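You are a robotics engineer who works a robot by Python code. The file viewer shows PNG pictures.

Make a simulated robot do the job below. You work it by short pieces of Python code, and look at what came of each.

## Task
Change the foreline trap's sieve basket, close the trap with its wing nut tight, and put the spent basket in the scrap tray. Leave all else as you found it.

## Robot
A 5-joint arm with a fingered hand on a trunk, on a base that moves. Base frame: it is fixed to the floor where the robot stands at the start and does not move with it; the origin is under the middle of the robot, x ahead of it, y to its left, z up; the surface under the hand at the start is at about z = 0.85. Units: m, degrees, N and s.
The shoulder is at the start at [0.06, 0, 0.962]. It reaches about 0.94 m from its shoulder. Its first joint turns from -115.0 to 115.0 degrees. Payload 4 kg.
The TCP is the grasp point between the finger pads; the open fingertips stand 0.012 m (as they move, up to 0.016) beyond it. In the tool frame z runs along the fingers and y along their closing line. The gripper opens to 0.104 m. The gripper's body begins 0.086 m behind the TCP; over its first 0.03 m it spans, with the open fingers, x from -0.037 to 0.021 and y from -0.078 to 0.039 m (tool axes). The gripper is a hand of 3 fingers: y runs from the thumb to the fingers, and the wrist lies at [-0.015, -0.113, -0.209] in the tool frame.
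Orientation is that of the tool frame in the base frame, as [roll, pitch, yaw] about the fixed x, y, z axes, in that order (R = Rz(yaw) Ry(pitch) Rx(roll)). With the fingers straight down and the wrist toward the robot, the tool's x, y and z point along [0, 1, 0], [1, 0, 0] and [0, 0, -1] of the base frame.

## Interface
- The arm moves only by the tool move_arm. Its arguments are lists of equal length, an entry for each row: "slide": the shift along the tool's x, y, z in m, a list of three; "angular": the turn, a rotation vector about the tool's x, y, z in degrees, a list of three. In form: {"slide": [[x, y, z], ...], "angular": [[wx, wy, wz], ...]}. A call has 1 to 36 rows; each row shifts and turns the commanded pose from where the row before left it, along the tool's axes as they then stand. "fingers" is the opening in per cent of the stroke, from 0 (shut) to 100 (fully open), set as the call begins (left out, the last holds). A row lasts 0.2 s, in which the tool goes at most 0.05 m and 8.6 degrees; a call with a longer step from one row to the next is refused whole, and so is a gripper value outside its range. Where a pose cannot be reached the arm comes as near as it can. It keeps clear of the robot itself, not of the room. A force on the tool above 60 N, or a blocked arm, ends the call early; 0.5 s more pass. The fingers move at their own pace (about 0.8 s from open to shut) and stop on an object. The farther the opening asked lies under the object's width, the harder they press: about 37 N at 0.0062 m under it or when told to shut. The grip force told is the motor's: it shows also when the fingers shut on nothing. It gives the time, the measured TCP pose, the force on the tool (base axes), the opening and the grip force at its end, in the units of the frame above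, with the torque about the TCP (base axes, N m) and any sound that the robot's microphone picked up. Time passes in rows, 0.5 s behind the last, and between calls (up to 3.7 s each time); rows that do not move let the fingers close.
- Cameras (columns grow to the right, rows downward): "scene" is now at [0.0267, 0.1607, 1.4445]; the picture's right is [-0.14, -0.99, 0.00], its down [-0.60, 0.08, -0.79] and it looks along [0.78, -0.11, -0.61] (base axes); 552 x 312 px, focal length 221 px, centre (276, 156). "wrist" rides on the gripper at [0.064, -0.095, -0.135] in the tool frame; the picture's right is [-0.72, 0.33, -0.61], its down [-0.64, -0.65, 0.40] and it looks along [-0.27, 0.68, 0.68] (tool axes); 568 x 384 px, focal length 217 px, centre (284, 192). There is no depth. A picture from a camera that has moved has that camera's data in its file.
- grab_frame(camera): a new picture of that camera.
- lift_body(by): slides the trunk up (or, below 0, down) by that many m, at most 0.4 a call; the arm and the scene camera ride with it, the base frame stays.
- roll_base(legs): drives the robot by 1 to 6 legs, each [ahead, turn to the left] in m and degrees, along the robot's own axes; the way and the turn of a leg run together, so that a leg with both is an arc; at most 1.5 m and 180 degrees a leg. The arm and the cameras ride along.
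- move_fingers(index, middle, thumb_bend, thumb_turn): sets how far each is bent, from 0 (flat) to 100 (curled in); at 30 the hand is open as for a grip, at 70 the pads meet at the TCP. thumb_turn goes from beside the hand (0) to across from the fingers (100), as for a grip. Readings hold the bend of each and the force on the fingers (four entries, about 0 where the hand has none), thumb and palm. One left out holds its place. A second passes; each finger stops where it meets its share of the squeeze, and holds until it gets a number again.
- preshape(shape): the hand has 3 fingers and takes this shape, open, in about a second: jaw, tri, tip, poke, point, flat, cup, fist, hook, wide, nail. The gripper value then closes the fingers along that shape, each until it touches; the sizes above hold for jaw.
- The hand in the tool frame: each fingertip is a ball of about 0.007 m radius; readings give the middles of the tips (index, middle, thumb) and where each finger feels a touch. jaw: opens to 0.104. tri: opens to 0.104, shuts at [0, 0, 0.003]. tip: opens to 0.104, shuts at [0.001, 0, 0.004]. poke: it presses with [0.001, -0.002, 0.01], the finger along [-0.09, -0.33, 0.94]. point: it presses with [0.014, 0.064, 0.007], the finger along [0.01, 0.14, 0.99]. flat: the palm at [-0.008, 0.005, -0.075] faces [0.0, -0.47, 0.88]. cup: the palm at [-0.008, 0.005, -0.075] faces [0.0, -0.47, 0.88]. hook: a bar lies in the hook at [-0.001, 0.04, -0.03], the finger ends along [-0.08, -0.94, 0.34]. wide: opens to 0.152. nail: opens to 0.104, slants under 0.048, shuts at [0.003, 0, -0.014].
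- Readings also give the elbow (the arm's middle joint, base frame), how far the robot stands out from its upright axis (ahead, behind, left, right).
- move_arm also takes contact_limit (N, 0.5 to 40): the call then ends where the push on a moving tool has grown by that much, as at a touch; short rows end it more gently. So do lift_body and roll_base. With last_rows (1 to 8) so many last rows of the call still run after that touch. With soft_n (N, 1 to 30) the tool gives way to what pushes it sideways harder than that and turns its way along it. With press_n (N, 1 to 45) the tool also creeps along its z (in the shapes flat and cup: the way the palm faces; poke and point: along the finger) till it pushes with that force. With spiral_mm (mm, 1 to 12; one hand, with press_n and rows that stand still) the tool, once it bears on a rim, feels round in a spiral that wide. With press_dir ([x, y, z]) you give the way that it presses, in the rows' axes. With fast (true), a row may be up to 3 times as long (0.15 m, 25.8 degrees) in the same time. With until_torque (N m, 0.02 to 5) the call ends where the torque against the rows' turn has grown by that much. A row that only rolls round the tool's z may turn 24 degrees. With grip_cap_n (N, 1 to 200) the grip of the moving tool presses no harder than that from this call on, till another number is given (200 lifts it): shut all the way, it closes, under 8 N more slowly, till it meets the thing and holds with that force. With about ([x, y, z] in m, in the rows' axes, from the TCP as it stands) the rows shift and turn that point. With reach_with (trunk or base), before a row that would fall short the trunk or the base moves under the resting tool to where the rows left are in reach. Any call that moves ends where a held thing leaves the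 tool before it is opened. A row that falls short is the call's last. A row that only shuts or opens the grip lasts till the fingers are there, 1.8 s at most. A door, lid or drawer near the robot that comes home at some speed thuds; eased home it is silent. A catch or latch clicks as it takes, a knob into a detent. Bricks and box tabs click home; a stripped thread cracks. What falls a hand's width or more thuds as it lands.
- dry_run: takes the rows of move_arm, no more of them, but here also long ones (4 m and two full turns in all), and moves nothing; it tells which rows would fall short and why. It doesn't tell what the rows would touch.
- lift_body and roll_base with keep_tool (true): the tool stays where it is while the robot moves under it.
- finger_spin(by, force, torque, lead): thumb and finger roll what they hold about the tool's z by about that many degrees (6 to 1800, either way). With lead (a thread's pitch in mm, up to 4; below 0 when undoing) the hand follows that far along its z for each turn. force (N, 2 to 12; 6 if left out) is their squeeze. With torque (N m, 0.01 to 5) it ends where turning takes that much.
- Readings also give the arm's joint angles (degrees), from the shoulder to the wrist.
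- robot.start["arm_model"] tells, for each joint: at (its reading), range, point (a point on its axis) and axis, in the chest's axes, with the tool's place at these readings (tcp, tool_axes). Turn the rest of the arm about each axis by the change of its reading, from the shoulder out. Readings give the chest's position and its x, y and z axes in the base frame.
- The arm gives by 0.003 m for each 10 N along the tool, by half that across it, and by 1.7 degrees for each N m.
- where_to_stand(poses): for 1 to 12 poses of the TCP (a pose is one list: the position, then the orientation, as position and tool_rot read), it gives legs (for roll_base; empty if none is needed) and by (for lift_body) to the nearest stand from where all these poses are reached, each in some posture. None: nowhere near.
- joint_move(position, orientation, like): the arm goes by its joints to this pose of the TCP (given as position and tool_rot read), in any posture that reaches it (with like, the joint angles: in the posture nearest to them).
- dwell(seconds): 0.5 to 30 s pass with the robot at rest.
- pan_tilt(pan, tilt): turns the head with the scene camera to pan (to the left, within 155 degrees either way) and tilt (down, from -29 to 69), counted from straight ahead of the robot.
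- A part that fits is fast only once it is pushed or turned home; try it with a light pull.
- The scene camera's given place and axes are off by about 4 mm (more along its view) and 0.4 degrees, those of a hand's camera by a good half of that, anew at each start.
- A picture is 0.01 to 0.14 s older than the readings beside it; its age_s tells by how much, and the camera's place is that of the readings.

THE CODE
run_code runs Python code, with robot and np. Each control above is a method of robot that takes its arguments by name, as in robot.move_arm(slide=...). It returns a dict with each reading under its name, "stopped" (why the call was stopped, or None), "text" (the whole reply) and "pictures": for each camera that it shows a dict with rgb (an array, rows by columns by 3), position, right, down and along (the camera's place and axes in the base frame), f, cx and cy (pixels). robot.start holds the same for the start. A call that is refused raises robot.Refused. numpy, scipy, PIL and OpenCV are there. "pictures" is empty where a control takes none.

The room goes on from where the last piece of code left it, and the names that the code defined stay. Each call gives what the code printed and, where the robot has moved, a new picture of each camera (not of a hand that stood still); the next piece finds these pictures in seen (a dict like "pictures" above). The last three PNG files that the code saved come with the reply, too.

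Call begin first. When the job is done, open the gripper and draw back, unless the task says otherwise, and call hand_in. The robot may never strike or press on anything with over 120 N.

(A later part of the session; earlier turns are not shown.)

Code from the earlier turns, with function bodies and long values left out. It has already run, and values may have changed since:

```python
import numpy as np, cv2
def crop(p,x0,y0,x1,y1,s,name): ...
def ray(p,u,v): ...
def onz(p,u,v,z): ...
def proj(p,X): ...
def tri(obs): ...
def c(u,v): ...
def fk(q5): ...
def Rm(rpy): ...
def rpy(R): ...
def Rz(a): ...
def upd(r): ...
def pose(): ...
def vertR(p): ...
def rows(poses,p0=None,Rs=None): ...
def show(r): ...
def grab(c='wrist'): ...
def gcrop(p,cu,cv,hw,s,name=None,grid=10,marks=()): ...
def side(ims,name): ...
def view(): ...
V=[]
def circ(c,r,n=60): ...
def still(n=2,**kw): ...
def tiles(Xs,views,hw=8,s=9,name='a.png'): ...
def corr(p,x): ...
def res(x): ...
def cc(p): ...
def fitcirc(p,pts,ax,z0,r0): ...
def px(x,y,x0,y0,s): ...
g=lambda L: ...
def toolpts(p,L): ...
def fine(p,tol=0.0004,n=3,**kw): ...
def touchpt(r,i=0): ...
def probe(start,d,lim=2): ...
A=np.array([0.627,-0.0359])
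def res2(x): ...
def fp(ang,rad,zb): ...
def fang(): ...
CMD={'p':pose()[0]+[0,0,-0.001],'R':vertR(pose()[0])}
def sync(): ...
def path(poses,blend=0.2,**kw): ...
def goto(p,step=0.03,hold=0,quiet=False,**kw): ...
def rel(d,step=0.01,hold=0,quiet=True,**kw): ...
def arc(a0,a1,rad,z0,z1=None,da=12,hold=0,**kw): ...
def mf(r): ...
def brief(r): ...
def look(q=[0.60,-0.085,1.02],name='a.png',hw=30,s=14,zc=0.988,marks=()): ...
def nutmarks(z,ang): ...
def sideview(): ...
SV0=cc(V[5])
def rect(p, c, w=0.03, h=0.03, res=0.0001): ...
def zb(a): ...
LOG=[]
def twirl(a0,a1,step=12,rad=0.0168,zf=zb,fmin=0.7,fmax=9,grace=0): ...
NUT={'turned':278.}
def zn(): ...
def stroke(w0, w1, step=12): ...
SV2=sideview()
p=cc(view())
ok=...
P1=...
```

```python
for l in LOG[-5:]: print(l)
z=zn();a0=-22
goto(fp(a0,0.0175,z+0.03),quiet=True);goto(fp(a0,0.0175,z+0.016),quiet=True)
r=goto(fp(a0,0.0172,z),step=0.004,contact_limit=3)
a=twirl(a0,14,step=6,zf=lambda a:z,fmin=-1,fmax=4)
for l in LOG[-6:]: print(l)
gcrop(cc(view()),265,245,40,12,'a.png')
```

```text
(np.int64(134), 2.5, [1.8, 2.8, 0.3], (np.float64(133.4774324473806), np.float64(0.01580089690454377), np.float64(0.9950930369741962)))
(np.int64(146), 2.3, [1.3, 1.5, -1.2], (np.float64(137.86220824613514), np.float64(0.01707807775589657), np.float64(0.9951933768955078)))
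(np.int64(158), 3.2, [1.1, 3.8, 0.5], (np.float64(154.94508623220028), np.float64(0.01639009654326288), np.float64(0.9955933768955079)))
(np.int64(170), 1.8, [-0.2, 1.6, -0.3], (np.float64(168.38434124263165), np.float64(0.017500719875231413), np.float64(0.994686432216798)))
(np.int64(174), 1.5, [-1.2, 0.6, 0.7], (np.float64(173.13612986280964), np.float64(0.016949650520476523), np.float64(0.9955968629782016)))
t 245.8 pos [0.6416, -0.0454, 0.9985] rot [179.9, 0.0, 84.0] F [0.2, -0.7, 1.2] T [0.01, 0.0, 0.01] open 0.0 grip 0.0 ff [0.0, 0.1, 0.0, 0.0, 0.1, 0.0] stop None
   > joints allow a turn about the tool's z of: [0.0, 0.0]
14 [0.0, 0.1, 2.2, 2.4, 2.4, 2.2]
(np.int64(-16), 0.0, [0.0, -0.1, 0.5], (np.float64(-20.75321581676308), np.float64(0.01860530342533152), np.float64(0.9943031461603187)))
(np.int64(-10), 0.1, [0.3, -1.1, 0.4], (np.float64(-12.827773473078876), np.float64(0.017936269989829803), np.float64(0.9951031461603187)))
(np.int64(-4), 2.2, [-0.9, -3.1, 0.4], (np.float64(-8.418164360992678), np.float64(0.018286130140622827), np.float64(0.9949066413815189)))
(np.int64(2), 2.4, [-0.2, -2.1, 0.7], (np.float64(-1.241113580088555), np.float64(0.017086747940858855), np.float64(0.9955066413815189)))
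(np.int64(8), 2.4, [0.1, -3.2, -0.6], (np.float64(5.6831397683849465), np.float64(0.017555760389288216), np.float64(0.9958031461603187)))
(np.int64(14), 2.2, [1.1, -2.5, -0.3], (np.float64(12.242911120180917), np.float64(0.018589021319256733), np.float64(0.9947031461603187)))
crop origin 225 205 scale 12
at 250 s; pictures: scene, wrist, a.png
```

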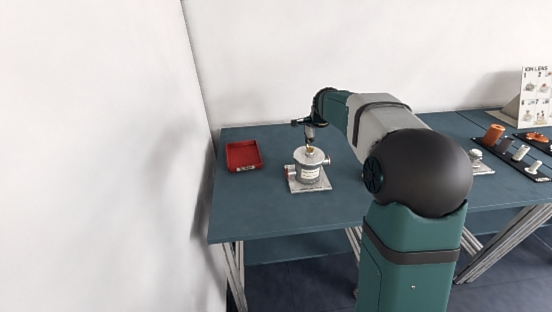

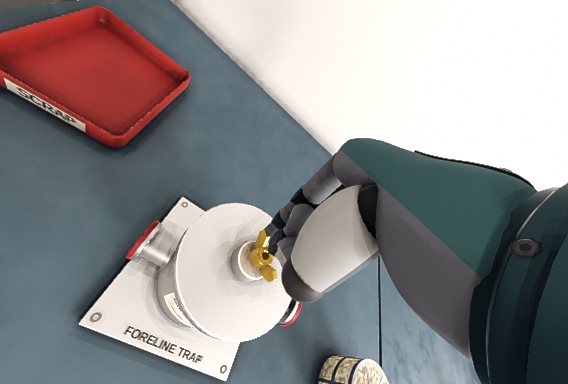

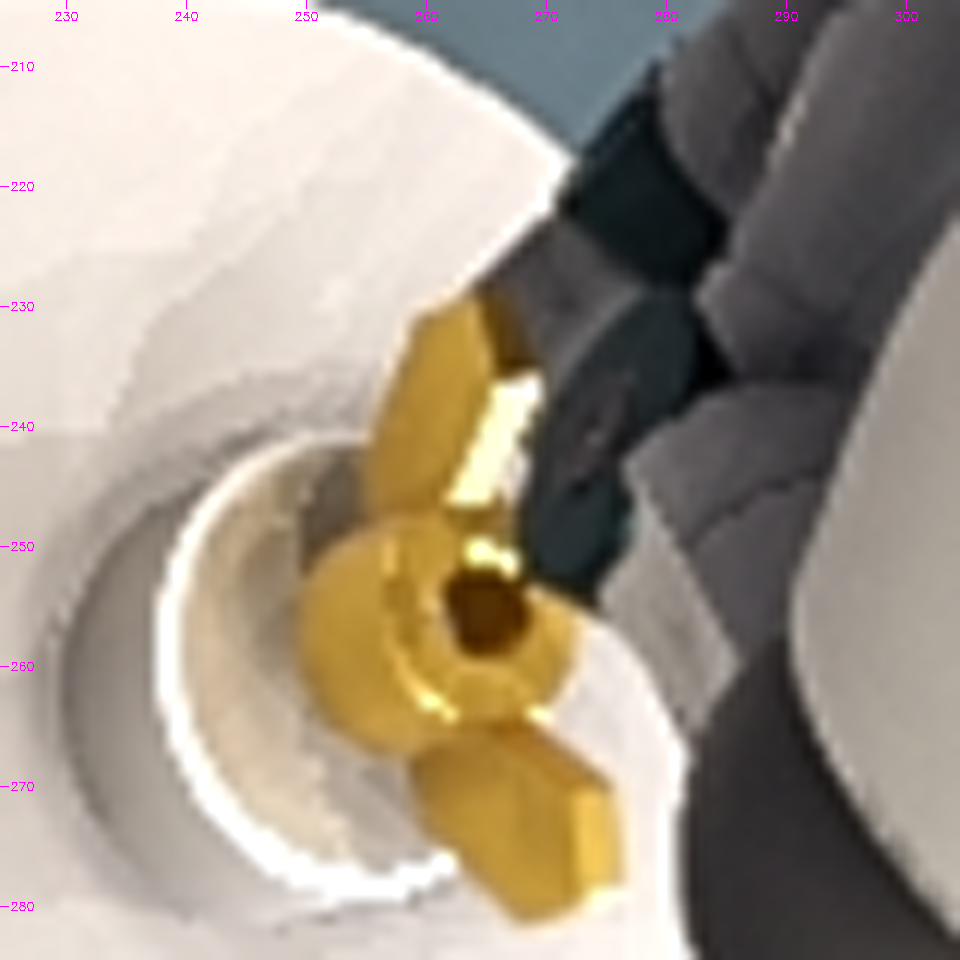

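```python
a=twirl(14,52,step=10,zf=lambda a:z,fmin=0.5,fmax=5)
NUT['turned']=1201+(a-(-6))
arc(a,a-10,0.0172,z);rel([0,0,0.03])
def pinch_test(lift=0.003,cap=8):
    r=upd(robot.preshape(shape='tip'));r=still(1,fingers=28,grip_cap_n=cap)
    zt=0.9905+NUT['turned']/360e3
    goto([*A,zt+0.025],quiet=True);r=goto([*A,zt],step=0.005,hold=1,contact_limit=3)
    r=still(4,fingers=0);r=still(3);show(r);print(r['fingertips'])
    im=gcrop(cc(view()),275,235,40,7)
    for i in range(3):
        r=rel([0,0,lift/3],hold=2);print(r['position'],mf(r),r['finger forces'],r['opening'])
        if mf(r)[2]<-3:break
    side([im,gcrop(cc(view()),275,235,40,7)],'a.png')
    return r
r=pinch_test()
```

```text
52 [2.6, 3.4, 2.5, 2.3]
t 260.0 pos [0.6259, -0.0365, 0.9946] rot [179.9, 0.1, 85.0] F [0.9, 0.4, 0.1] T [-0.01, 0.0, 0.01] open 0.0295 grip 0.0 ff [0.1, 0.0, 0.0, 0.1, 0.0, 0.1] stop None
   > joints allow a turn about the tool's z of: [0.0, 0.0]
t 262.9 pos [0.6261, -0.0364, 0.9942] rot [179.9, 0.0, 85.0] F [1.7, -1.1, 0.3] T [-0.04, -0.01, -0.01] open 0.0108 grip 8.3 ff [7.6, 0.1, 0.1, 0.1, 6.7, 0.1] stop None
   > mean force: [1.13, -0.73, -0.1]
   > touch: [[0.0017, 0.0058, 0.0045], -, [-0.0008, -0.007, 0.0029]]
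   > joints allow a turn about the tool's z of: [0.0, 0.0]
[[0.0015, 0.0106, 0.0043], [-0.0089, -0.0028, -0.0586], [0.0006, -0.0129, 0.003]]
crop origin 235 195 scale 7
[0.6262, -0.0365, 0.9944] [-0.19 -0.57 -0.89] [7.1, 0.0, 0.0, 0.0, 7.1, 0.0] 0.0108
[0.6264, -0.0365, 0.995] [-0.89 -0.3  -3.07] [6.5, 0.0, 0.1, 0.0, 7.1, 0.0] 0.0107
crop origin 235 195 scale 7
at 264 s; pictures: scene, wrist, a.png
```

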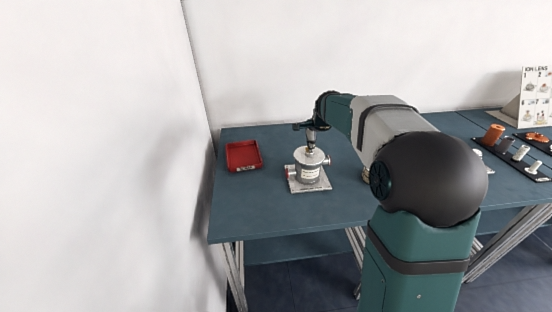

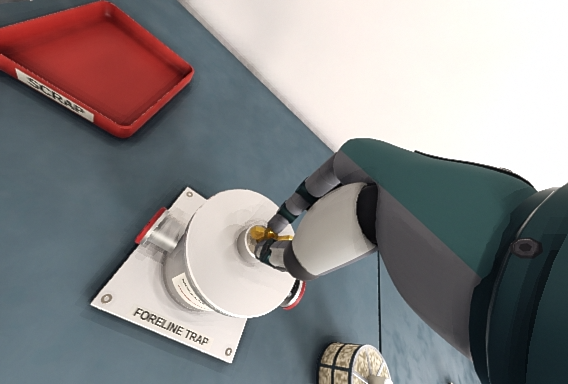

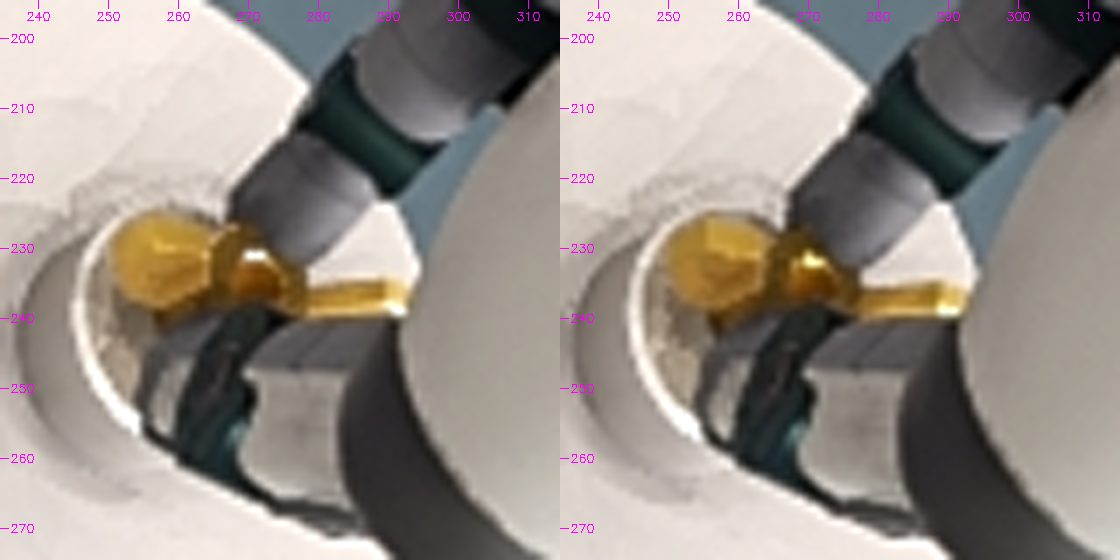

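```python
rel([0,0,-0.002]);still(2,fingers=28,grip_cap_n=200);rel([0,0,0.03])
WING=np.array([[0.005,-0.0095],[0.0115,-0.0095],[0.019,0.0015],[0.0185,0.0075],[0.0125,0.008],[0.005,-0.002]])
def nutparts(c,R):
    # c: middle of the boss top, R: nut axes (x along wings, z up)
    a=np.linspace(0,2*np.pi,24,endpoint=False)
    b=np.r_[np.c_[0.0072*np.cos(a),0.0072*np.sin(a),0*a],np.c_[0.0075*np.cos(a),0.0075*np.sin(a),0*a-0.011]]
    out=[b]
    for k in (1,-1): out.append(np.array([[k*r,t,z] for r,z in WING for t in (-0.0015,0.0015)]))
    return [o@R.T+c for o in out]
def projN(p,P):
    d=P-p['position'];z=d@p['along'];return np.c_[p['cx']+p['f']*(d@p['right'])/z,p['cy']+p['f']*(d@p['down'])/z]
def yellow(p):
    im=np.asarray(p['rgb']).astype(float);r,g,b=im[...,0],im[...,1],im[...,2]
    return np.clip(((r-b)/(r+1e-3)-0.25)/0.3,0,1)*(g>0.45*r)
def fitnut(p,c0,ang0=None,hw=36,S=6):
    u,v=proj(p,c0);x0,y0=int(u)-hw,int(v)-hw
    Y=np.pad(yellow(p),100)[y0+100:y0+100+2*hw,x0+100:x0+100+2*hw]
    def render(x):
        m=np.zeros((2*hw*S,2*hw*S),np.uint8)
        for P in nutparts(np.array([x[0],x[1],c0[2]]),Rz(x[2])):
            q=(projN(p,P)-[x0,y0]+.5)*S-.5
            cv2.fillConvexPoly(m,cv2.convexHull(np.round(q*16).astype(np.int32)),255,shift=4)
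        return cv2.resize(m,(2*hw,2*hw),interpolation=cv2.INTER_AREA)/255.
    cost=lambda x:((render([c0[0]+x[0]/1e3,c0[1]+x[1]/1e3,x[2]*4])-Y)**2).sum()
    from scipy.optimize import minimize
    an=np.arange(0,180,10) if ang0 is None else [ang0]
    b=min([(cost([dx,dy,a/4]),dx,dy,a/4) for a in an for dx in (-2,0,2) for dy in (-2,0,2)])
    x=np.array(b[1:],float)
    s=minimize(cost,x,method='Nelder-Mead',options=dict(initial_simplex=np.r_[[x],x+np.eye(3)*1.5],xatol=.03,fatol=.01))
    return np.array([c0[0]+s.x[0]/1e3,c0[1]+s.x[1]/1e3]),(s.x[2]*4)%180,s.fun
print(fitnut(cc(V[-1]),[*A,0.9905]),fitnut(P1,[*A,0.9938]))
def wing(show_=True):
    goto([*CMD['p'][:2],max(CMD['p'][2],1.025)],quiet=True)
    goto([0.64,-0.08,1.03],hold=2,quiet=True);p=cc(view());z=0.9905+NUT['turned']/360e3
    xy,ang,f=fitnut(p,[*A,z]);print('nut',xy,'wing',ang,'fit',f)
    if show_: gcrop(p,*proj(p,[*A,z]),30,12,'a.png',marks=nutparts(np.array([*xy,z]),Rz(ang)))
    return ang
w=wing()
```

```text
(array([ 0.627 , -0.0351]), np.float64(90.69085885810011), np.float64(47.00862631362973)) (array([ 0.6277, -0.0338]), np.float64(18.233819899663537), np.float64(38.294648900659325))
nut [ 0.6263 -0.0344] wing 108.56782525537875 fit 50.98524604447773
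crop origin 171 207 scale 12
at 269 s; pictures: scene, wrist, a.png
```

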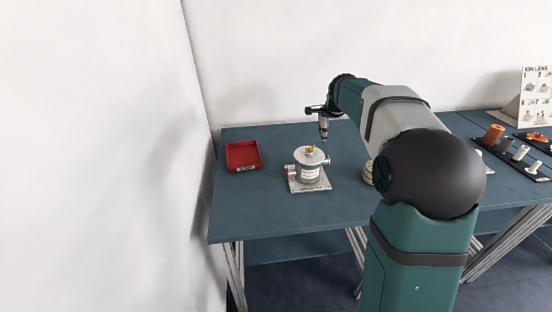

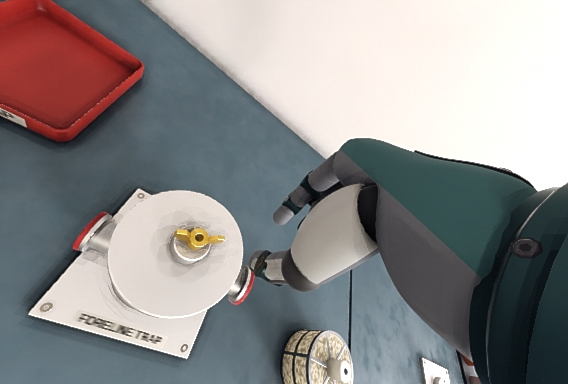

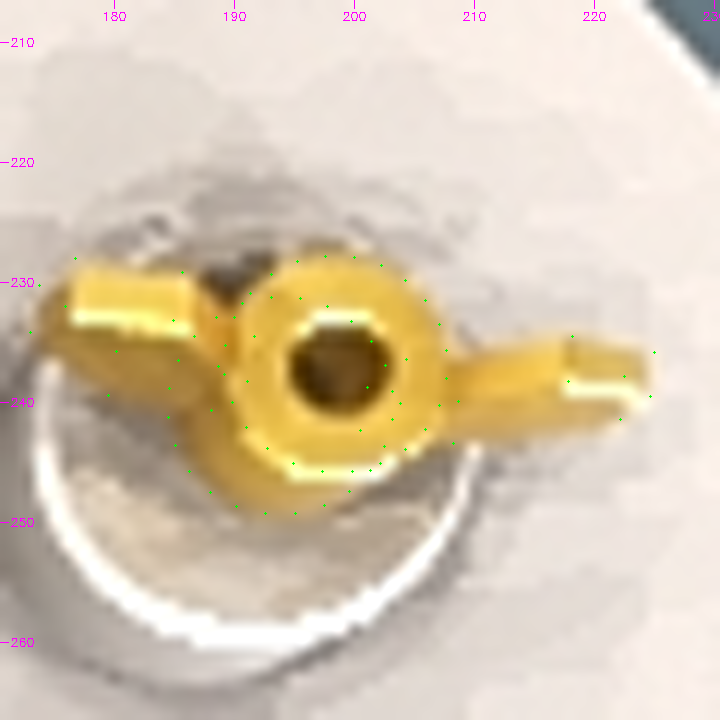

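```python
NUT['turned']=1278.
upd(robot.preshape(shape='poke'))
ok=stroke(104,210)
if ok: NUT['turned']=1381.; ok=stroke(30,210)
if ok: ok=stroke(30,210)
if ok: w=wing()
else: gcrop(cc(view()),275,235,50,10,'a.png')
```

```text
174 [0.1, 0.7, 2.4, 2.4, 2.3, 2.0, 2.7, 2.7, 2.8, 3.8, 3.4]
turned 1384.0
halt at 74
t 293.1 pos [0.6305, -0.0211, 0.9972] F [ 0.2  0.7 -0.6] ff [0.0, 0.0, 0.0, 0.0, 0.0, 0.1] ang,r,z [71.9532  0.0175  0.9942] tip [0.0025, -0.0003, 0.002] touch None None
74 [0.0, 2.6, 1.8, 2.7, 1.5, 1.6, 2.5, 0.0]
crop origin 225 185 scale 10
at 293 s; pictures: scene, wrist, a.png
```

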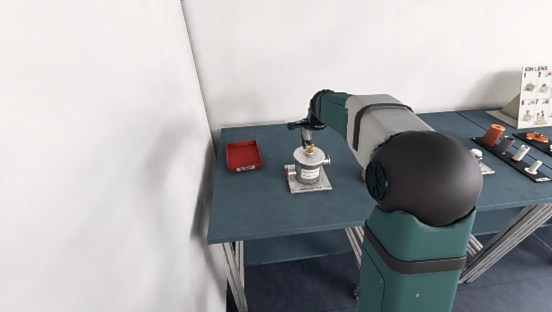

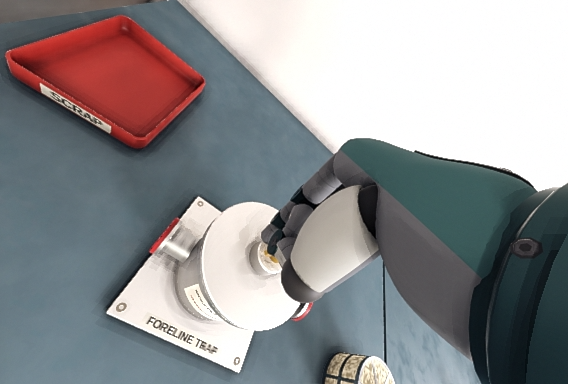

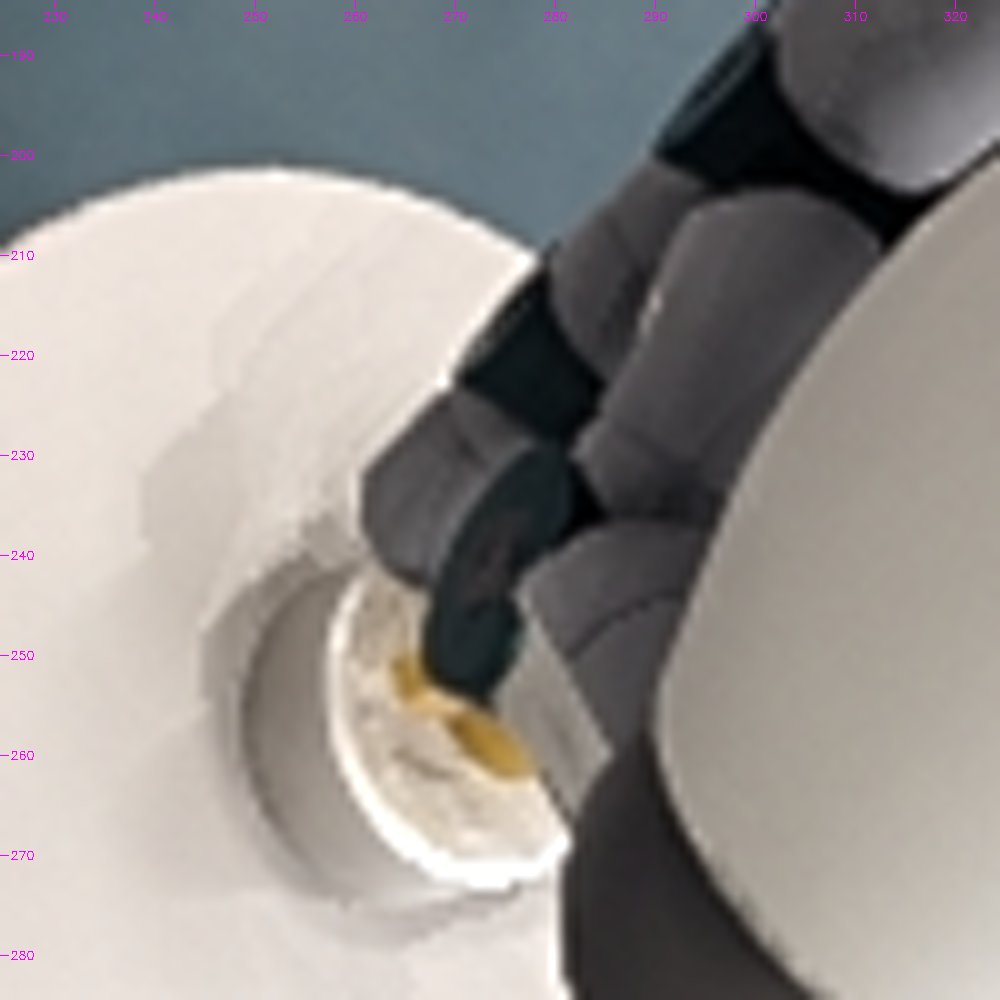

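```python
print(NUT)
arc(74,62,0.019,zn());rel([0,0,0.03])
w=wing()
SV3=sideview()
side([rect(SV0,[*A,0.98]),rect(SV3,[*A,0.98])],'b.png')
```

```text
{'turned': np.float64(1461.0)}
nut [ 0.6265 -0.0353] wing 125.40104259940517 fit 49.664865711566485
crop origin 171 206 scale 12
at 301 s; pictures: scene, wrist, a.png, b.png
```

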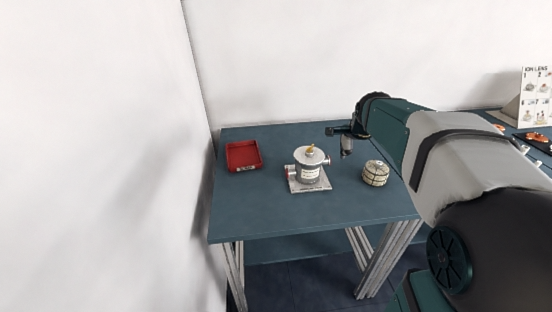

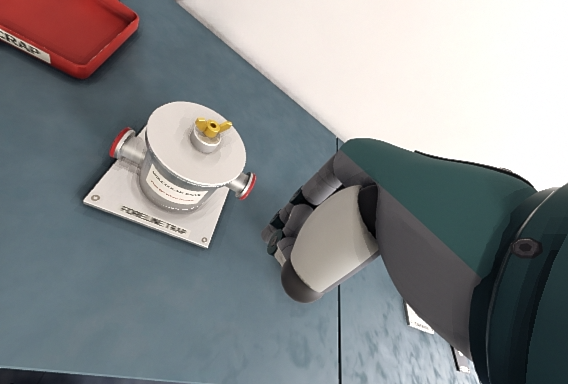

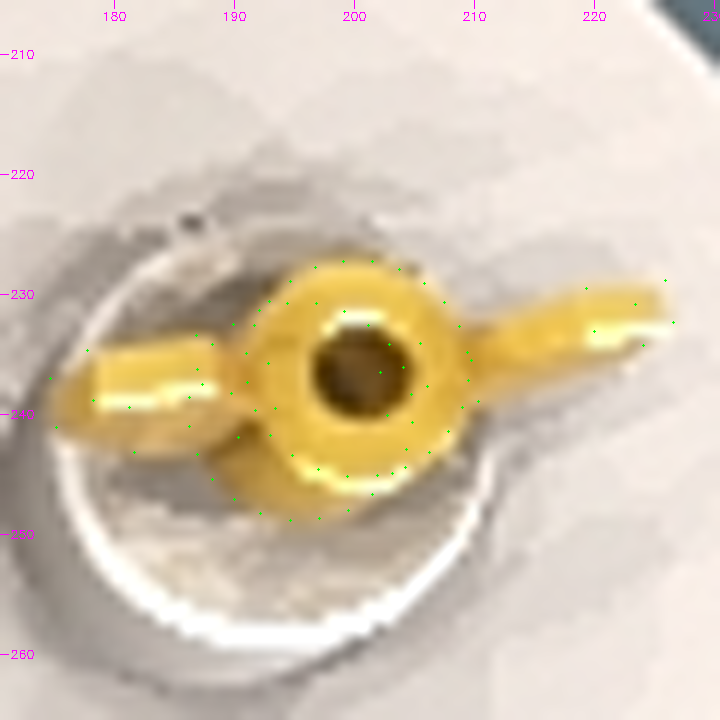

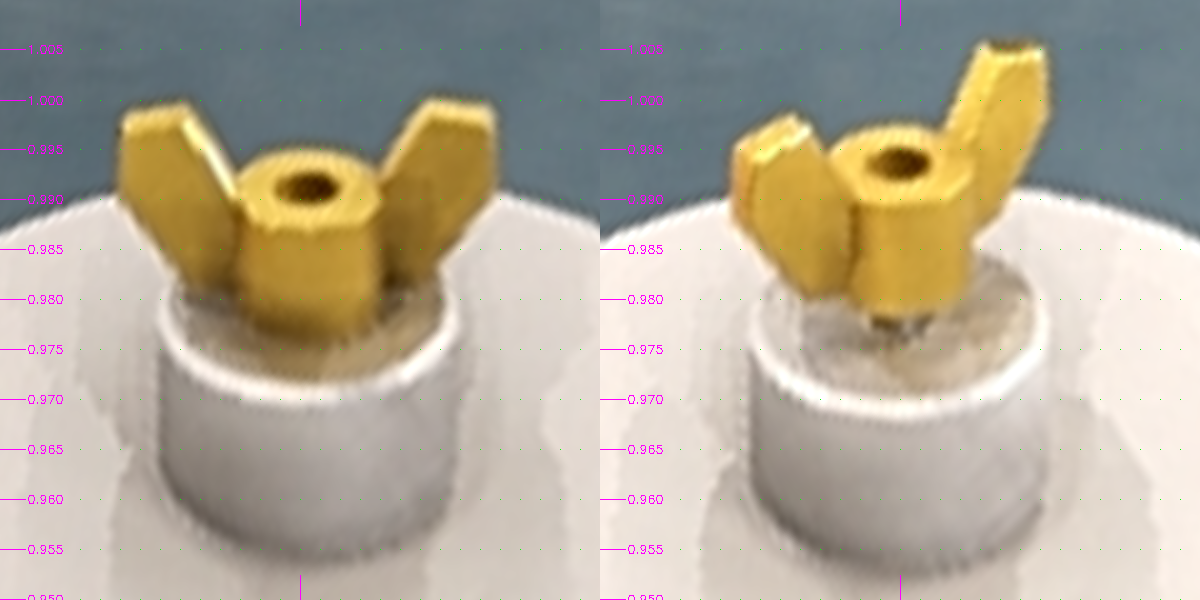

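```python
NUT['turned']=1461.
z=zn();a0=125-36-16
goto(fp(a0,0.0175,z+0.035),quiet=True);goto(fp(a0,0.0175,z+0.016),quiet=True)
r=goto(fp(a0,0.0175,z),step=0.004,contact_limit=2)
a=twirl(a0,150,step=8,rad=0.0175,zf=lambda a:z,fmin=-1,fmax=3.5)
arc(a,a-10,0.018,z);rel([0,0,0.025])
w=wing()
```

```text
t 304.5 pos [0.6302, -0.0213, 0.9973] rot [-179.6, 0.0, 86.5] F [0.0, 0.2, 0.4] T [0.01, 0.0, -0.01] open 0.0001 grip 0.2 ff [0.0, 0.1, 0.0, 0.0, 0.0, 0.0] stop None
   > joints allow a turn about the tool's z of: [0.0, 0.0]
150 [0.0, 0.0, 0.1, 0.1, 0.0, 0.1, 0.0, 0.1, 0.1, 0.1]
nut [ 0.6271 -0.036 ] wing 175.64626580474055 fit 26.37104223385861
crop origin 169 206 scale 12
at 317 s; pictures: scene, wrist, a.png
```

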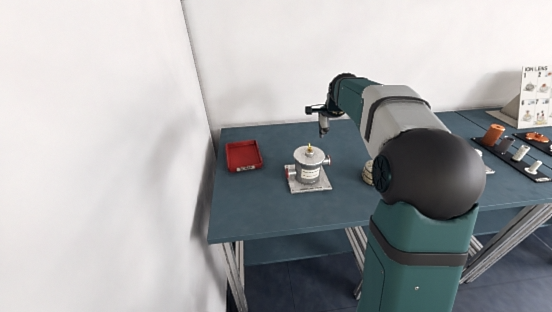

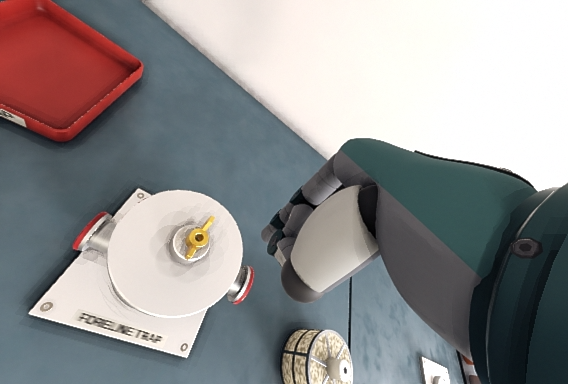

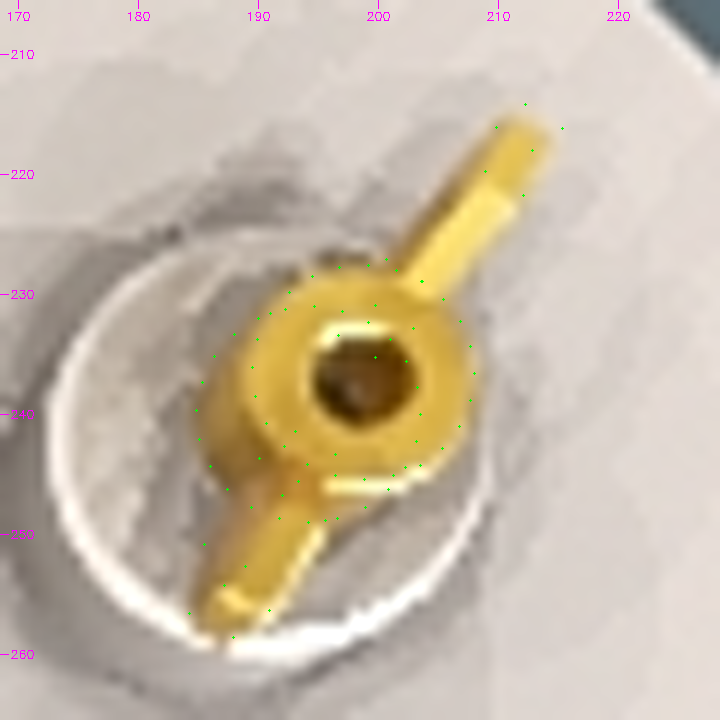

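```python
a0=-4-36-16
goto(fp(a0,0.0175,z+0.035),quiet=True);goto(fp(a0,0.0175,z+0.016),quiet=True)
r=goto(fp(a0,0.0175,z),step=0.004,contact_limit=2)
a=twirl(a0,50,step=8,rad=0.0175,zf=lambda a:z,fmin=-1,fmax=3.5)
arc(a,a-10,0.018,z);rel([0,0,0.025])
w=wing()
```

```text
t 319.9 pos [0.6352, -0.0537, 0.9988] rot [-179.9, -0.1, 83.1] F [0.3, -0.5, 0.1] T [0.0, -0.01, -0.04] open 0.0001 grip 0.0 ff [0.0, 0.0, 0.0, 0.1, 0.0, 0.1] stop None
   > joints allow a turn about the tool's z of: [0.0, 0.0]
50 [0.0, 0.0, 0.0, 0.0, 0.1, 0.0, 0.0, 0.0, 0.1, 0.0, 0.0, 0.0, 0.1, 0.0]
nut [ 0.6269 -0.0347] wing 82.44486420716174 fit 36.437509486195594
crop origin 173 208 scale 12
at 335 s; pictures: scene, wrist, a.png
```

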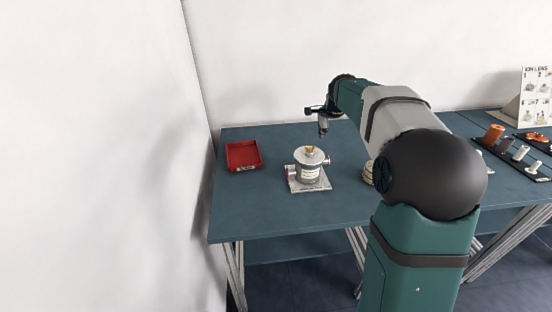

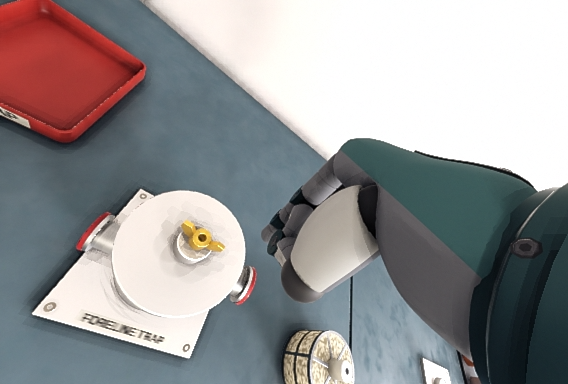

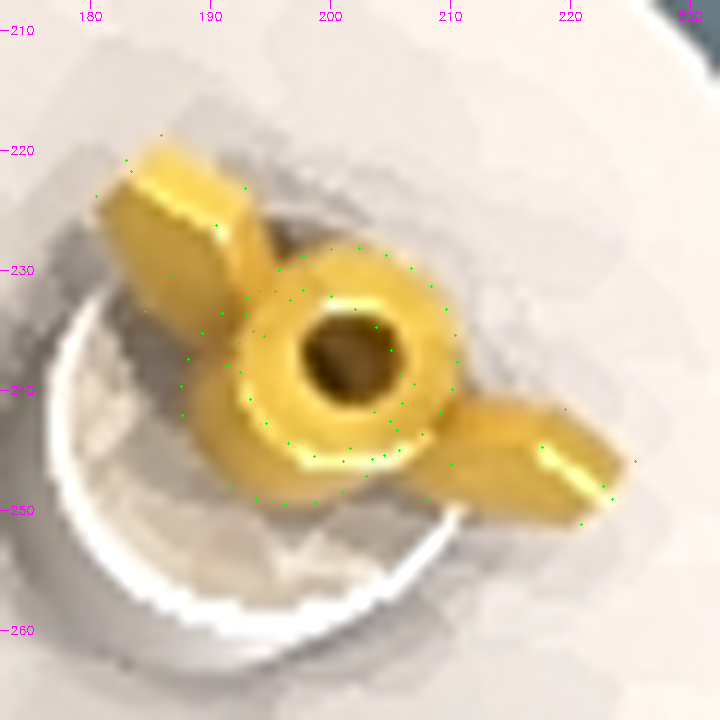

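```python
r=upd(robot.preshape(shape='tip'));r=still(1,fingers=25,grip_cap_n=6)
zt=0.9947;G=A+[0.0,-0.0003]
goto([*G,zt+0.025],quiet=True);r=goto([*G,zt],step=0.005,hold=2,contact_limit=2)
r=still(4,fingers=0);r=still(3);show(r);print(r['fingertips'])
NG0=view();im=gcrop(cc(NG0),275,235,40,7)
for i in range(5):
    r=rel([0,0,0.002],hold=2);print(r['position'],mf(r),r['finger forces'],r['opening'])
    if mf(r)[2]<-3:break
side([im,gcrop(cc(view()),275,235,40,7)],'a.png')
```

```text
t 340.5 pos [0.6269, -0.0367, 0.9936] rot [179.8, 0.1, 84.8] F [0.8, 0.3, 0.2] T [-0.01, 0.03, -0.02] open 0.0267 grip 0.1 ff [0.1, 0.1, 0.0, 0.0, 0.1, 0.0] stop None
   > mean force: [-0.22, -0.11, -0.26]
   > joints allow a turn about the tool's z of: [0.0, 0.0]
t 343.3 pos [0.6269, -0.0367, 0.9937] rot [179.8, 0.1, 84.8] F [-0.3, -0.2, 0.2] T [-0.01, 0.02, -0.02] open 0.0098 grip 6.2 ff [5.0, 0.0, 0.0, 0.0, 4.9, 0.1] stop None
   > mean force: [0.33, 0.08, 0.13]
   > touch: [[0.0, 0.0063, 0.0047], -, [0.0026, -0.0085, 0.0041]]
   > joints allow a turn about the tool's z of: [0.0, 0.0]
[[0.001, 0.0103, 0.0044], [-0.0076, -0.0015, -0.059], [0.0002, -0.015, 0.003]]
crop origin 235 195 scale 7
[0.6264, -0.0351, 0.9969] [ 0.47  0.04 -0.17] [5.0, 0.0, 0.0, 0.0, 5.0, 0.0] 0.009
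[0.6276, -0.0352, 0.9985] [-0.37  0.25 -0.25] [5.1, 0.1, 0.0, 0.0, 5.0, 0.1] 0.009
[0.6278, -0.0373, 1.0002] [ 0.16  0.18 -0.05] [5.0, 0.0, 0.1, 0.0, 5.0, 0.1] 0.009
[0.6274, -0.0354, 1.0024] [ 0.06  0.13 -0.29] [5.0, 0.0, 0.0, 0.0, 5.0, 0.0] 0.009
[0.6269, -0.0354, 1.0053] [-0.05  0.15 -0.52] [5.0, 0.1, 0.0, 0.0, 5.0, 0.1] 0.009
crop origin 235 195 scale 7
at 347 s; pictures: scene, wrist, a.png
```

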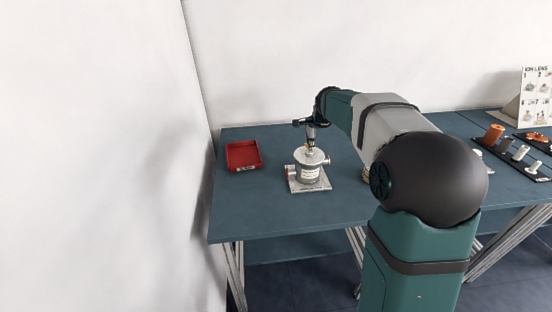

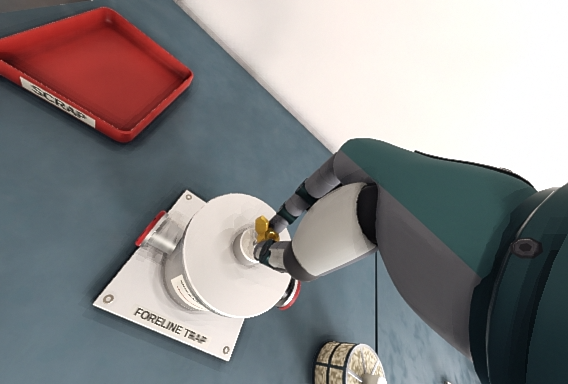

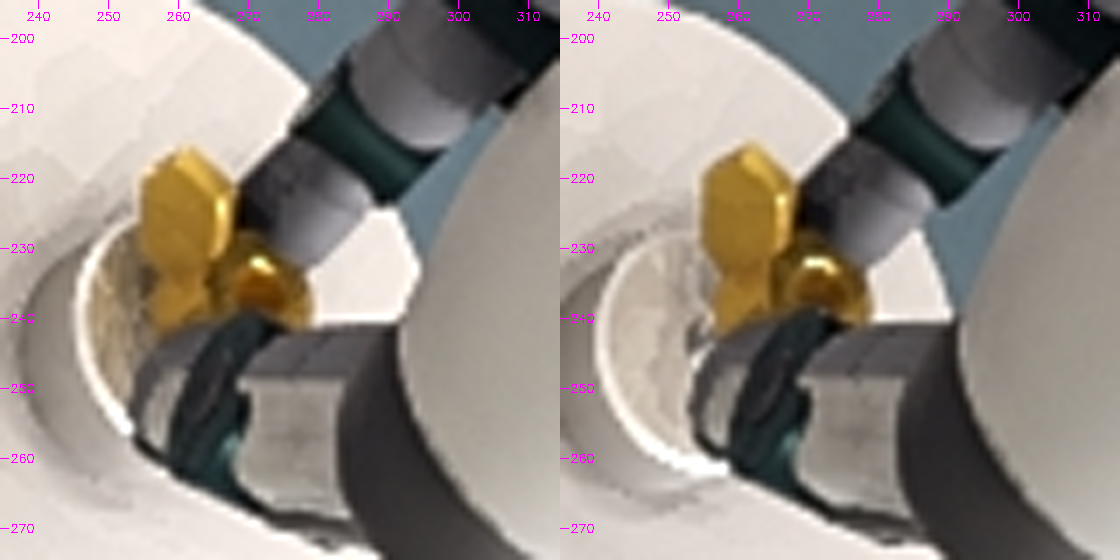

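```python
rel([0,0,0.02]);NG1=view()
NP=np.array([0.56,0.135])
goto([*NP,1.03],step=0.02,quiet=True)
goto([*NP,0.875],step=0.02,hold=1)
r=goto([*NP,0.855],step=0.001,contact_limit=1.5)
r=still(3);show(r);print(r['joint angles'])
gcrop(cc(view()),275,235,40,12,'a.png')
```

```text
t 353.3 pos [0.5628, 0.1334, 0.8726] rot [-179.9, 0.0, 102.9] F [0.5, 0.6, 0.4] T [0.01, -0.02, -0.03] open 0.009 grip 6.4 ff [5.1, 0.0, 0.0, 0.0, 5.1, 0.1] stop None
   > touch: [[0.0002, 0.0059, 0.0049], -, [0.0006, -0.008, 0.0034]]
   > joints allow a turn about the tool's z of: [0.0, 0.0]
t 356.2 pos [0.5628, 0.1325, 0.862] rot [-179.9, 0.0, 103.0] F [0.3, -1.1, 0.8] T [0.03, -0.02, 0.01] open 0.0094 grip 6.4 ff [6.3, 0.1, 0.0, 0.0, 5.3, 0.0] stop stopped in row 12: the force on the tool changed by as much as was asked; the commanded pose now lies on the row's line, as far along as the tool got
   > touch: [[0.0007, 0.007, 0.0045], -, [0.0013, -0.0088, 0.0024]]
   > joints allow a turn about the tool's z of: [0.0, 0.0]
   > stopped in row 12: the force on the tool changed by as much as was asked; the commanded pose now lies on the row's line, as far along as the tool got
t 357.5 pos [0.562, 0.1328, 0.8628] rot [-179.9, 0.0, 102.9] F [0.1, 0.0, 0.2] T [-0.01, 0.02, 0.0] open 0.0093 grip 5.8 ff [5.8, 0.0, 0.0, 0.0, 5.1, 0.1] stop None
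   > mean force: [-0.07, -0.12, 0.54]
   > touch: [[0.0002, 0.0066, 0.0044], -, [0.0014, -0.0088, 0.0031]]
   > joints allow a turn about the tool's z of: [0.0, 0.0]
[-13.1, 14.1, 0.0, 117.9, 0.0, 11.1, 0.1]
crop origin 235 195 scale 12
at 358 s; pictures: scene, wrist, a.png
```

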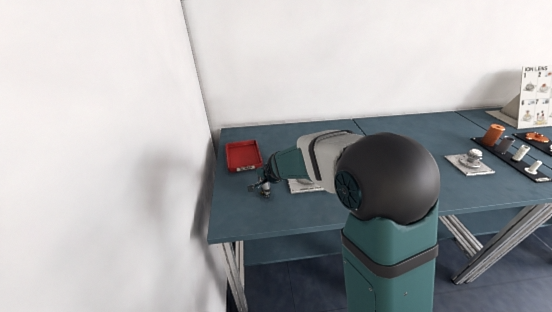

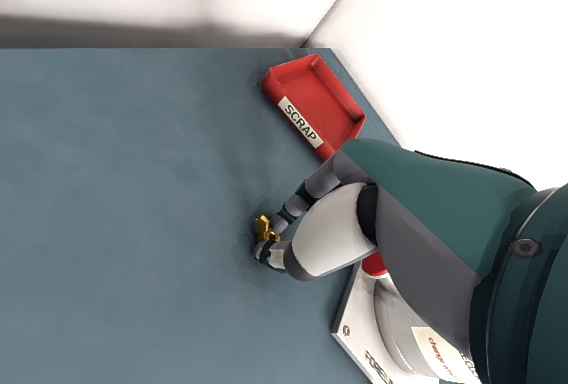

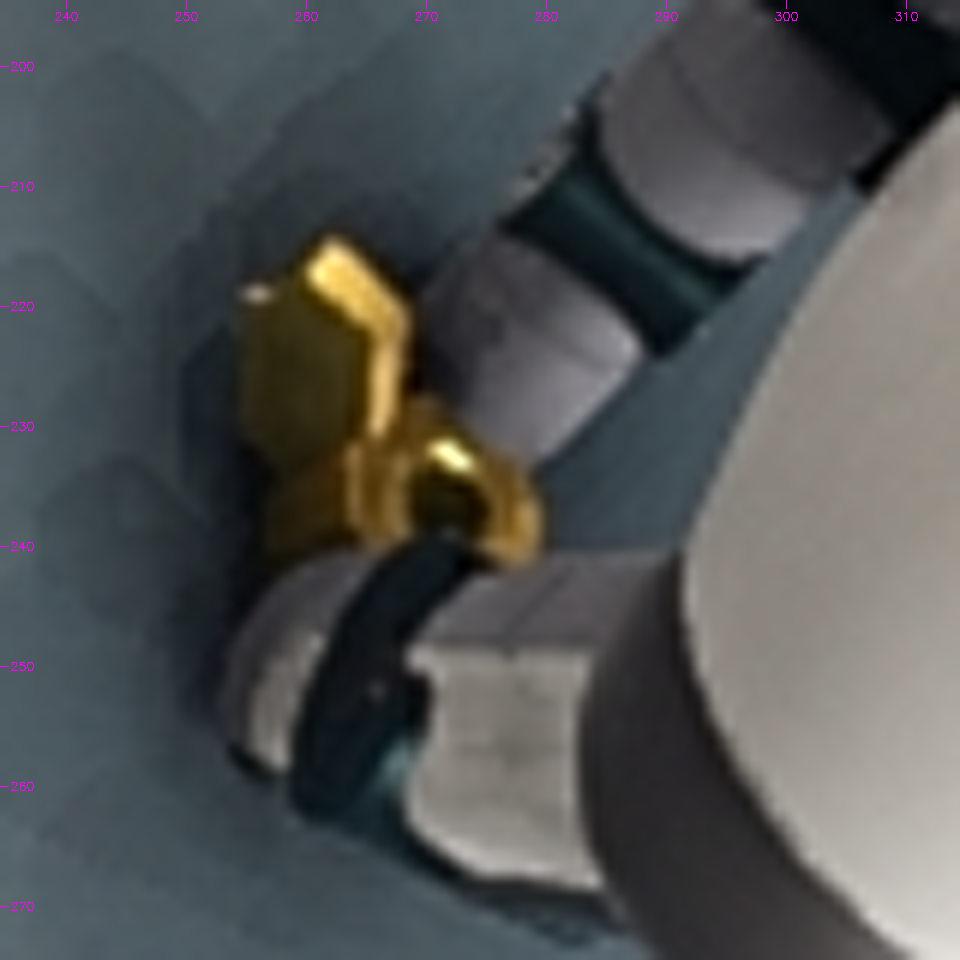

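```python
NPOSE=pose()
r=still(2,fingers=14);show(r)
r=still(2,fingers=24);show(r)
im=gcrop(cc(view()),275,235,40,7)
rel([0,0,0.03],step=0.008)
goto([0.565,0.11,0.91],hold=2,quiet=True);p=cc(view())
print(fitnut(p,[0.562,0.133,0.8625]))
side([im,gcrop(p,*proj(p,[0.562,0.133,0.86]),40,7)],'a.png')
```

```text
t 358.7 pos [0.5619, 0.1327, 0.8629] rot [-179.9, 0.0, 102.9] F [-0.6, 0.7, 0.6] T [0.03, 0.03, 0.02] open 0.0132 grip 0.1 ff [0.6, 0.0, 0.1, 0.1, 0.2, 0.0] stop None
   > mean force: [-0.09, 0.02, 0.67]
   > touch: [[0.003, 0.0131, 0.0109], -, -]
   > joints allow a turn about the tool's z of: [0.0, 0.0]
t 359.9 pos [0.562, 0.1327, 0.8628] rot [-179.9, 0.0, 102.9] F [0.4, -0.4, -0.2] T [-0.02, -0.02, 0.0] open 0.0257 grip 0.0 ff [0.0, 0.0, 0.0, 0.1, 0.0, 0.0] stop None
   > mean force: [0.2, 0.2, -0.03]
   > joints allow a turn about the tool's z of: [0.0, 0.0]
crop origin 235 195 scale 7
(array([0.5636, 0.1346]), np.float64(87.024400930313), np.float64(32.40413841710955))
crop origin 183 196 scale 7
at 362 s; pictures: scene, wrist, a.png
```

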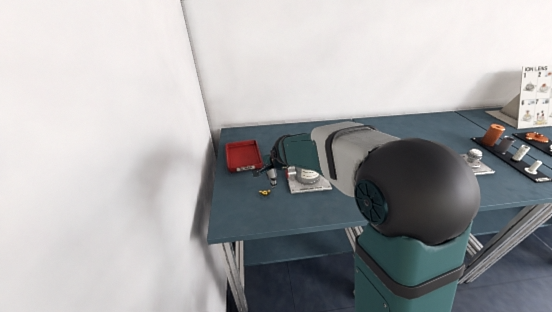

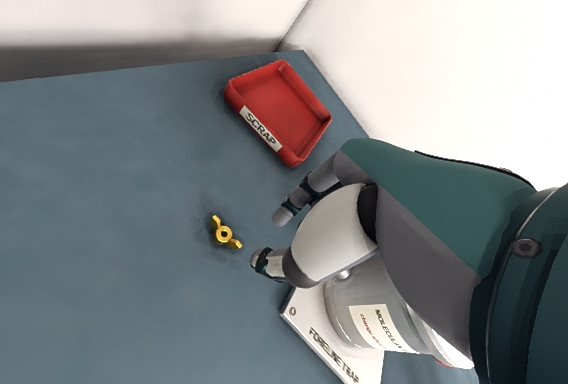

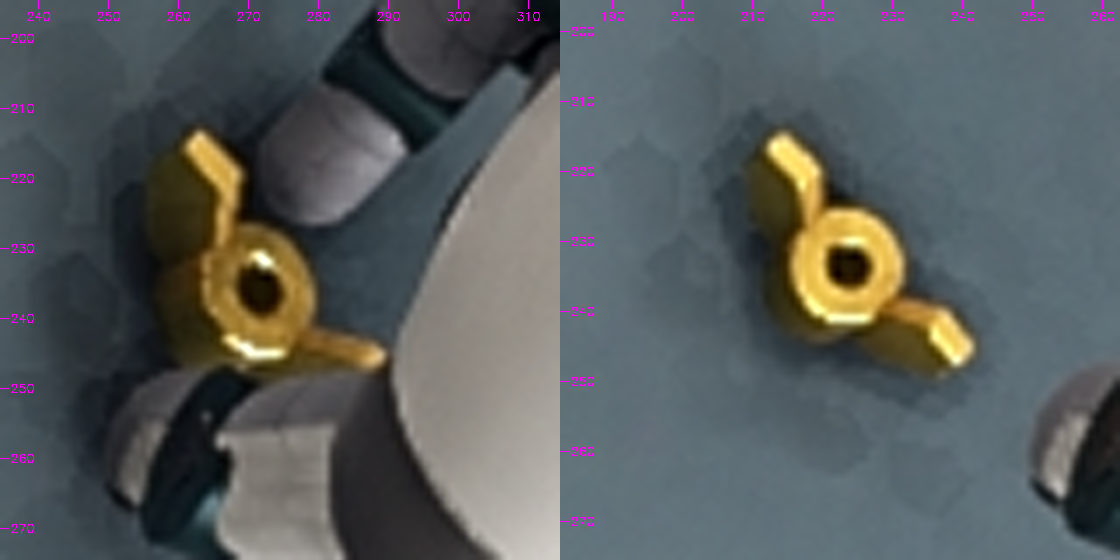

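```python
NUTXY=np.array([0.5628,0.1338])
goto([0.565,0.11,1.03],quiet=True)
SV4=sideview()
goto([0.64,-0.08,1.03],hold=2,quiet=True);TV4=cc(view())
side([rect(SV4,[*A,0.98]),gcrop(TV4,*proj(TV4,[*A,0.98]),25,12)],'a.png')
r=upd(robot.preshape(shape='tri'));r=still(2,fingers=45);print(r['fingertips'],r['opening'])
r=still(2,fingers=29);print(r['fingertips'],r['opening'])
r=upd(robot.preshape(shape='jaw'));r=still(2,fingers=29);print(r['fingertips'],r['opening'])
r=still(2,fingers=48);print(r['fingertips'],r['opening'])
```

```text
crop origin 170 215 scale 12
[[0.0103, 0.0302, 0.0033], [-0.0091, 0.0314, 0.0043], [0.0005, -0.0312, 0.0032]] 0.0466
[[0.0096, 0.0227, 0.0042], [-0.0092, 0.0223, 0.0036], [0.0006, -0.0225, 0.0028]] 0.0306
[[0.0062, 0.0226, 0.004], [-0.0109, 0.0221, 0.0037], [-0.0004, -0.0226, 0.0034]] 0.0295
[[0.0058, 0.0325, 0.0045], [-0.011, 0.0321, 0.0033], [0.0001, -0.0328, 0.0036]] 0.0494
at 379 s; pictures: scene, wrist, a.png
```

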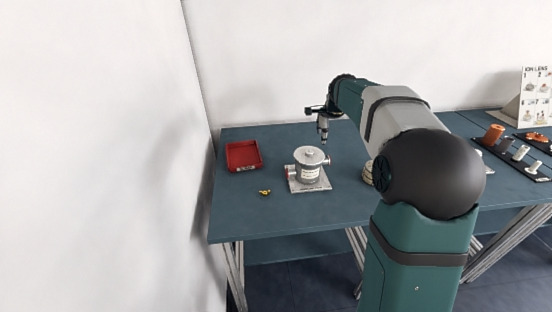

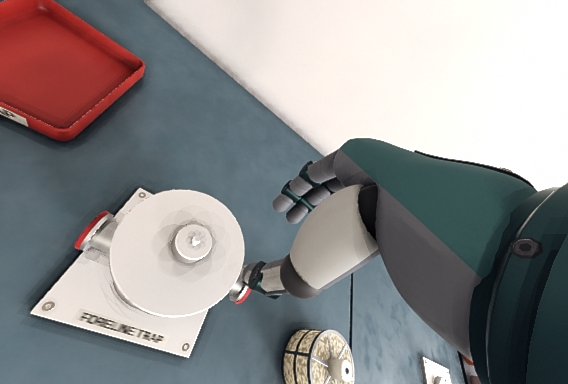

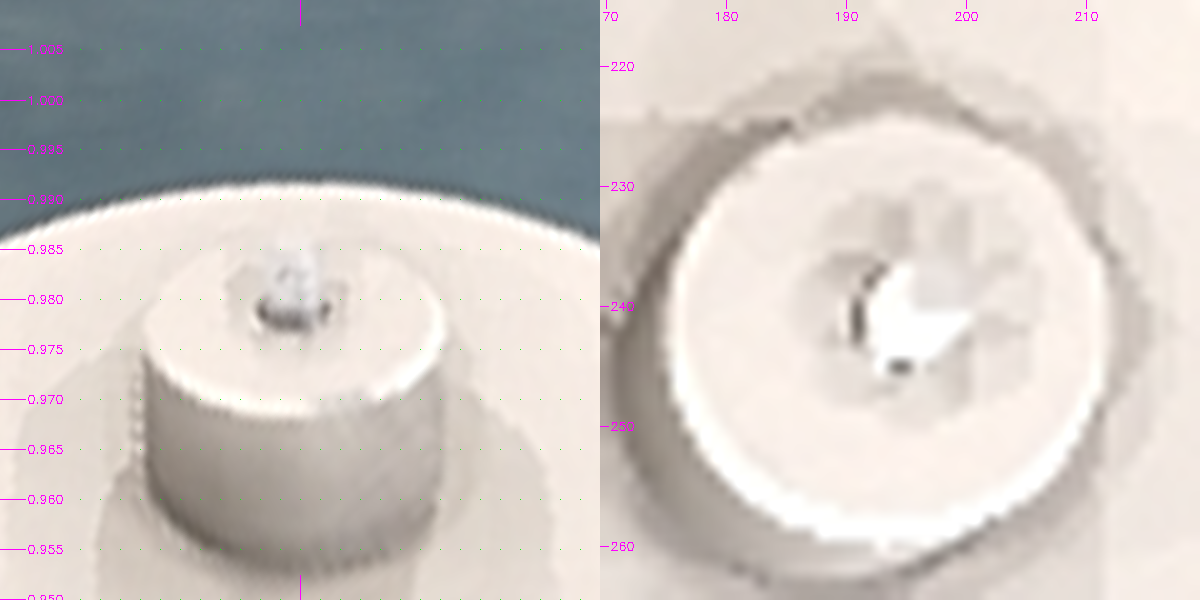

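```python
r=upd(robot.preshape(shape='tri'));r=still(2,fingers=45,grip_cap_n=18)
G=A+[-0.0008,-0.0002]
goto([*G,1.0],quiet=True);r=goto([*G,0.9765],step=0.004,hold=2,contact_limit=2)
r=still(4,fingers=0);r=still(4);show(r);print(r['fingertips'])
LG0=view();im=gcrop(cc(LG0),275,235,70,4)
for i in range(5):
    r=rel([0,0,0.002],hold=3);print(r['position'],mf(r),r['ft_torque'],r['finger forces'],r['opening'])
    if mf(r)[2]<-12:break
side([im,gcrop(cc(view()),275,235,70,4)],'a.png')
```

```text
t 384.2 pos [0.6251, -0.0359, 0.9761] rot [-179.9, -0.1, 84.8] F [-0.1, -0.3, -0.1] T [-0.01, -0.01, 0.0] open 0.0472 grip 0.0 ff [0.0, 0.0, 0.0, 0.0, 0.1, 0.0] stop None
   > mean force: [0.15, -0.07, -0.43]
   > joints allow a turn about the tool's z of: [0.0, 0.0]
t 387.4 pos [0.6251, -0.0362, 0.976] rot [-179.9, -0.1, 84.7] F [-0.2, 0.2, 0.9] T [-0.01, -0.01, 0.02] open 0.0214 grip 18.1 ff [7.4, 9.1, 0.1, 0.0, 15.8, 0.1] stop None
   > mean force: [-0.06, -0.03, 0.01]
   > touch: [[0.0065, 0.0125, 0.0042], [-0.0061, 0.0142, 0.0038], [0.0005, -0.0141, 0.003]]
   > joints allow a turn about the tool's z of: [0.0, 0.0]
[[0.0086, 0.0168, 0.0041], [-0.0087, 0.0183, 0.0047], [0.0004, -0.0191, 0.0027]]
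crop origin 205 165 scale 4
[0.6257, -0.0355, 0.9787] [ 0.01 -0.11 -1.68] [0.01, 0.0, -0.04] [7.5, 8.9, 0.0, 0.0, 16.3, 0.0] 0.0212
[0.6261, -0.0356, 0.9813] [-0.03 -0.34 -1.79] [0.05, 0.01, 0.0] [8.0, 8.3, 0.1, 0.0, 16.0, 0.0] 0.021
[0.6259, -0.0355, 0.9832] [-0.21  0.2  -2.04] [0.01, -0.01, -0.03] [8.0, 8.3, 0.1, 0.1, 15.8, 0.0] 0.021
[0.6268, -0.0356, 0.9854] [-0.14 -0.02 -1.89] [0.0, 0.01, 0.04] [7.9, 8.3, 0.0, 0.0, 15.8, 0.0] 0.021
[0.6262, -0.0356, 0.9883] [-0.09  0.05 -2.05] [0.01, 0.01, 0.0] [8.0, 8.4, 0.0, 0.1, 16.0, 0.0] 0.021
crop origin 205 165 scale 4
at 393 s; pictures: scene, wrist, a.png
```

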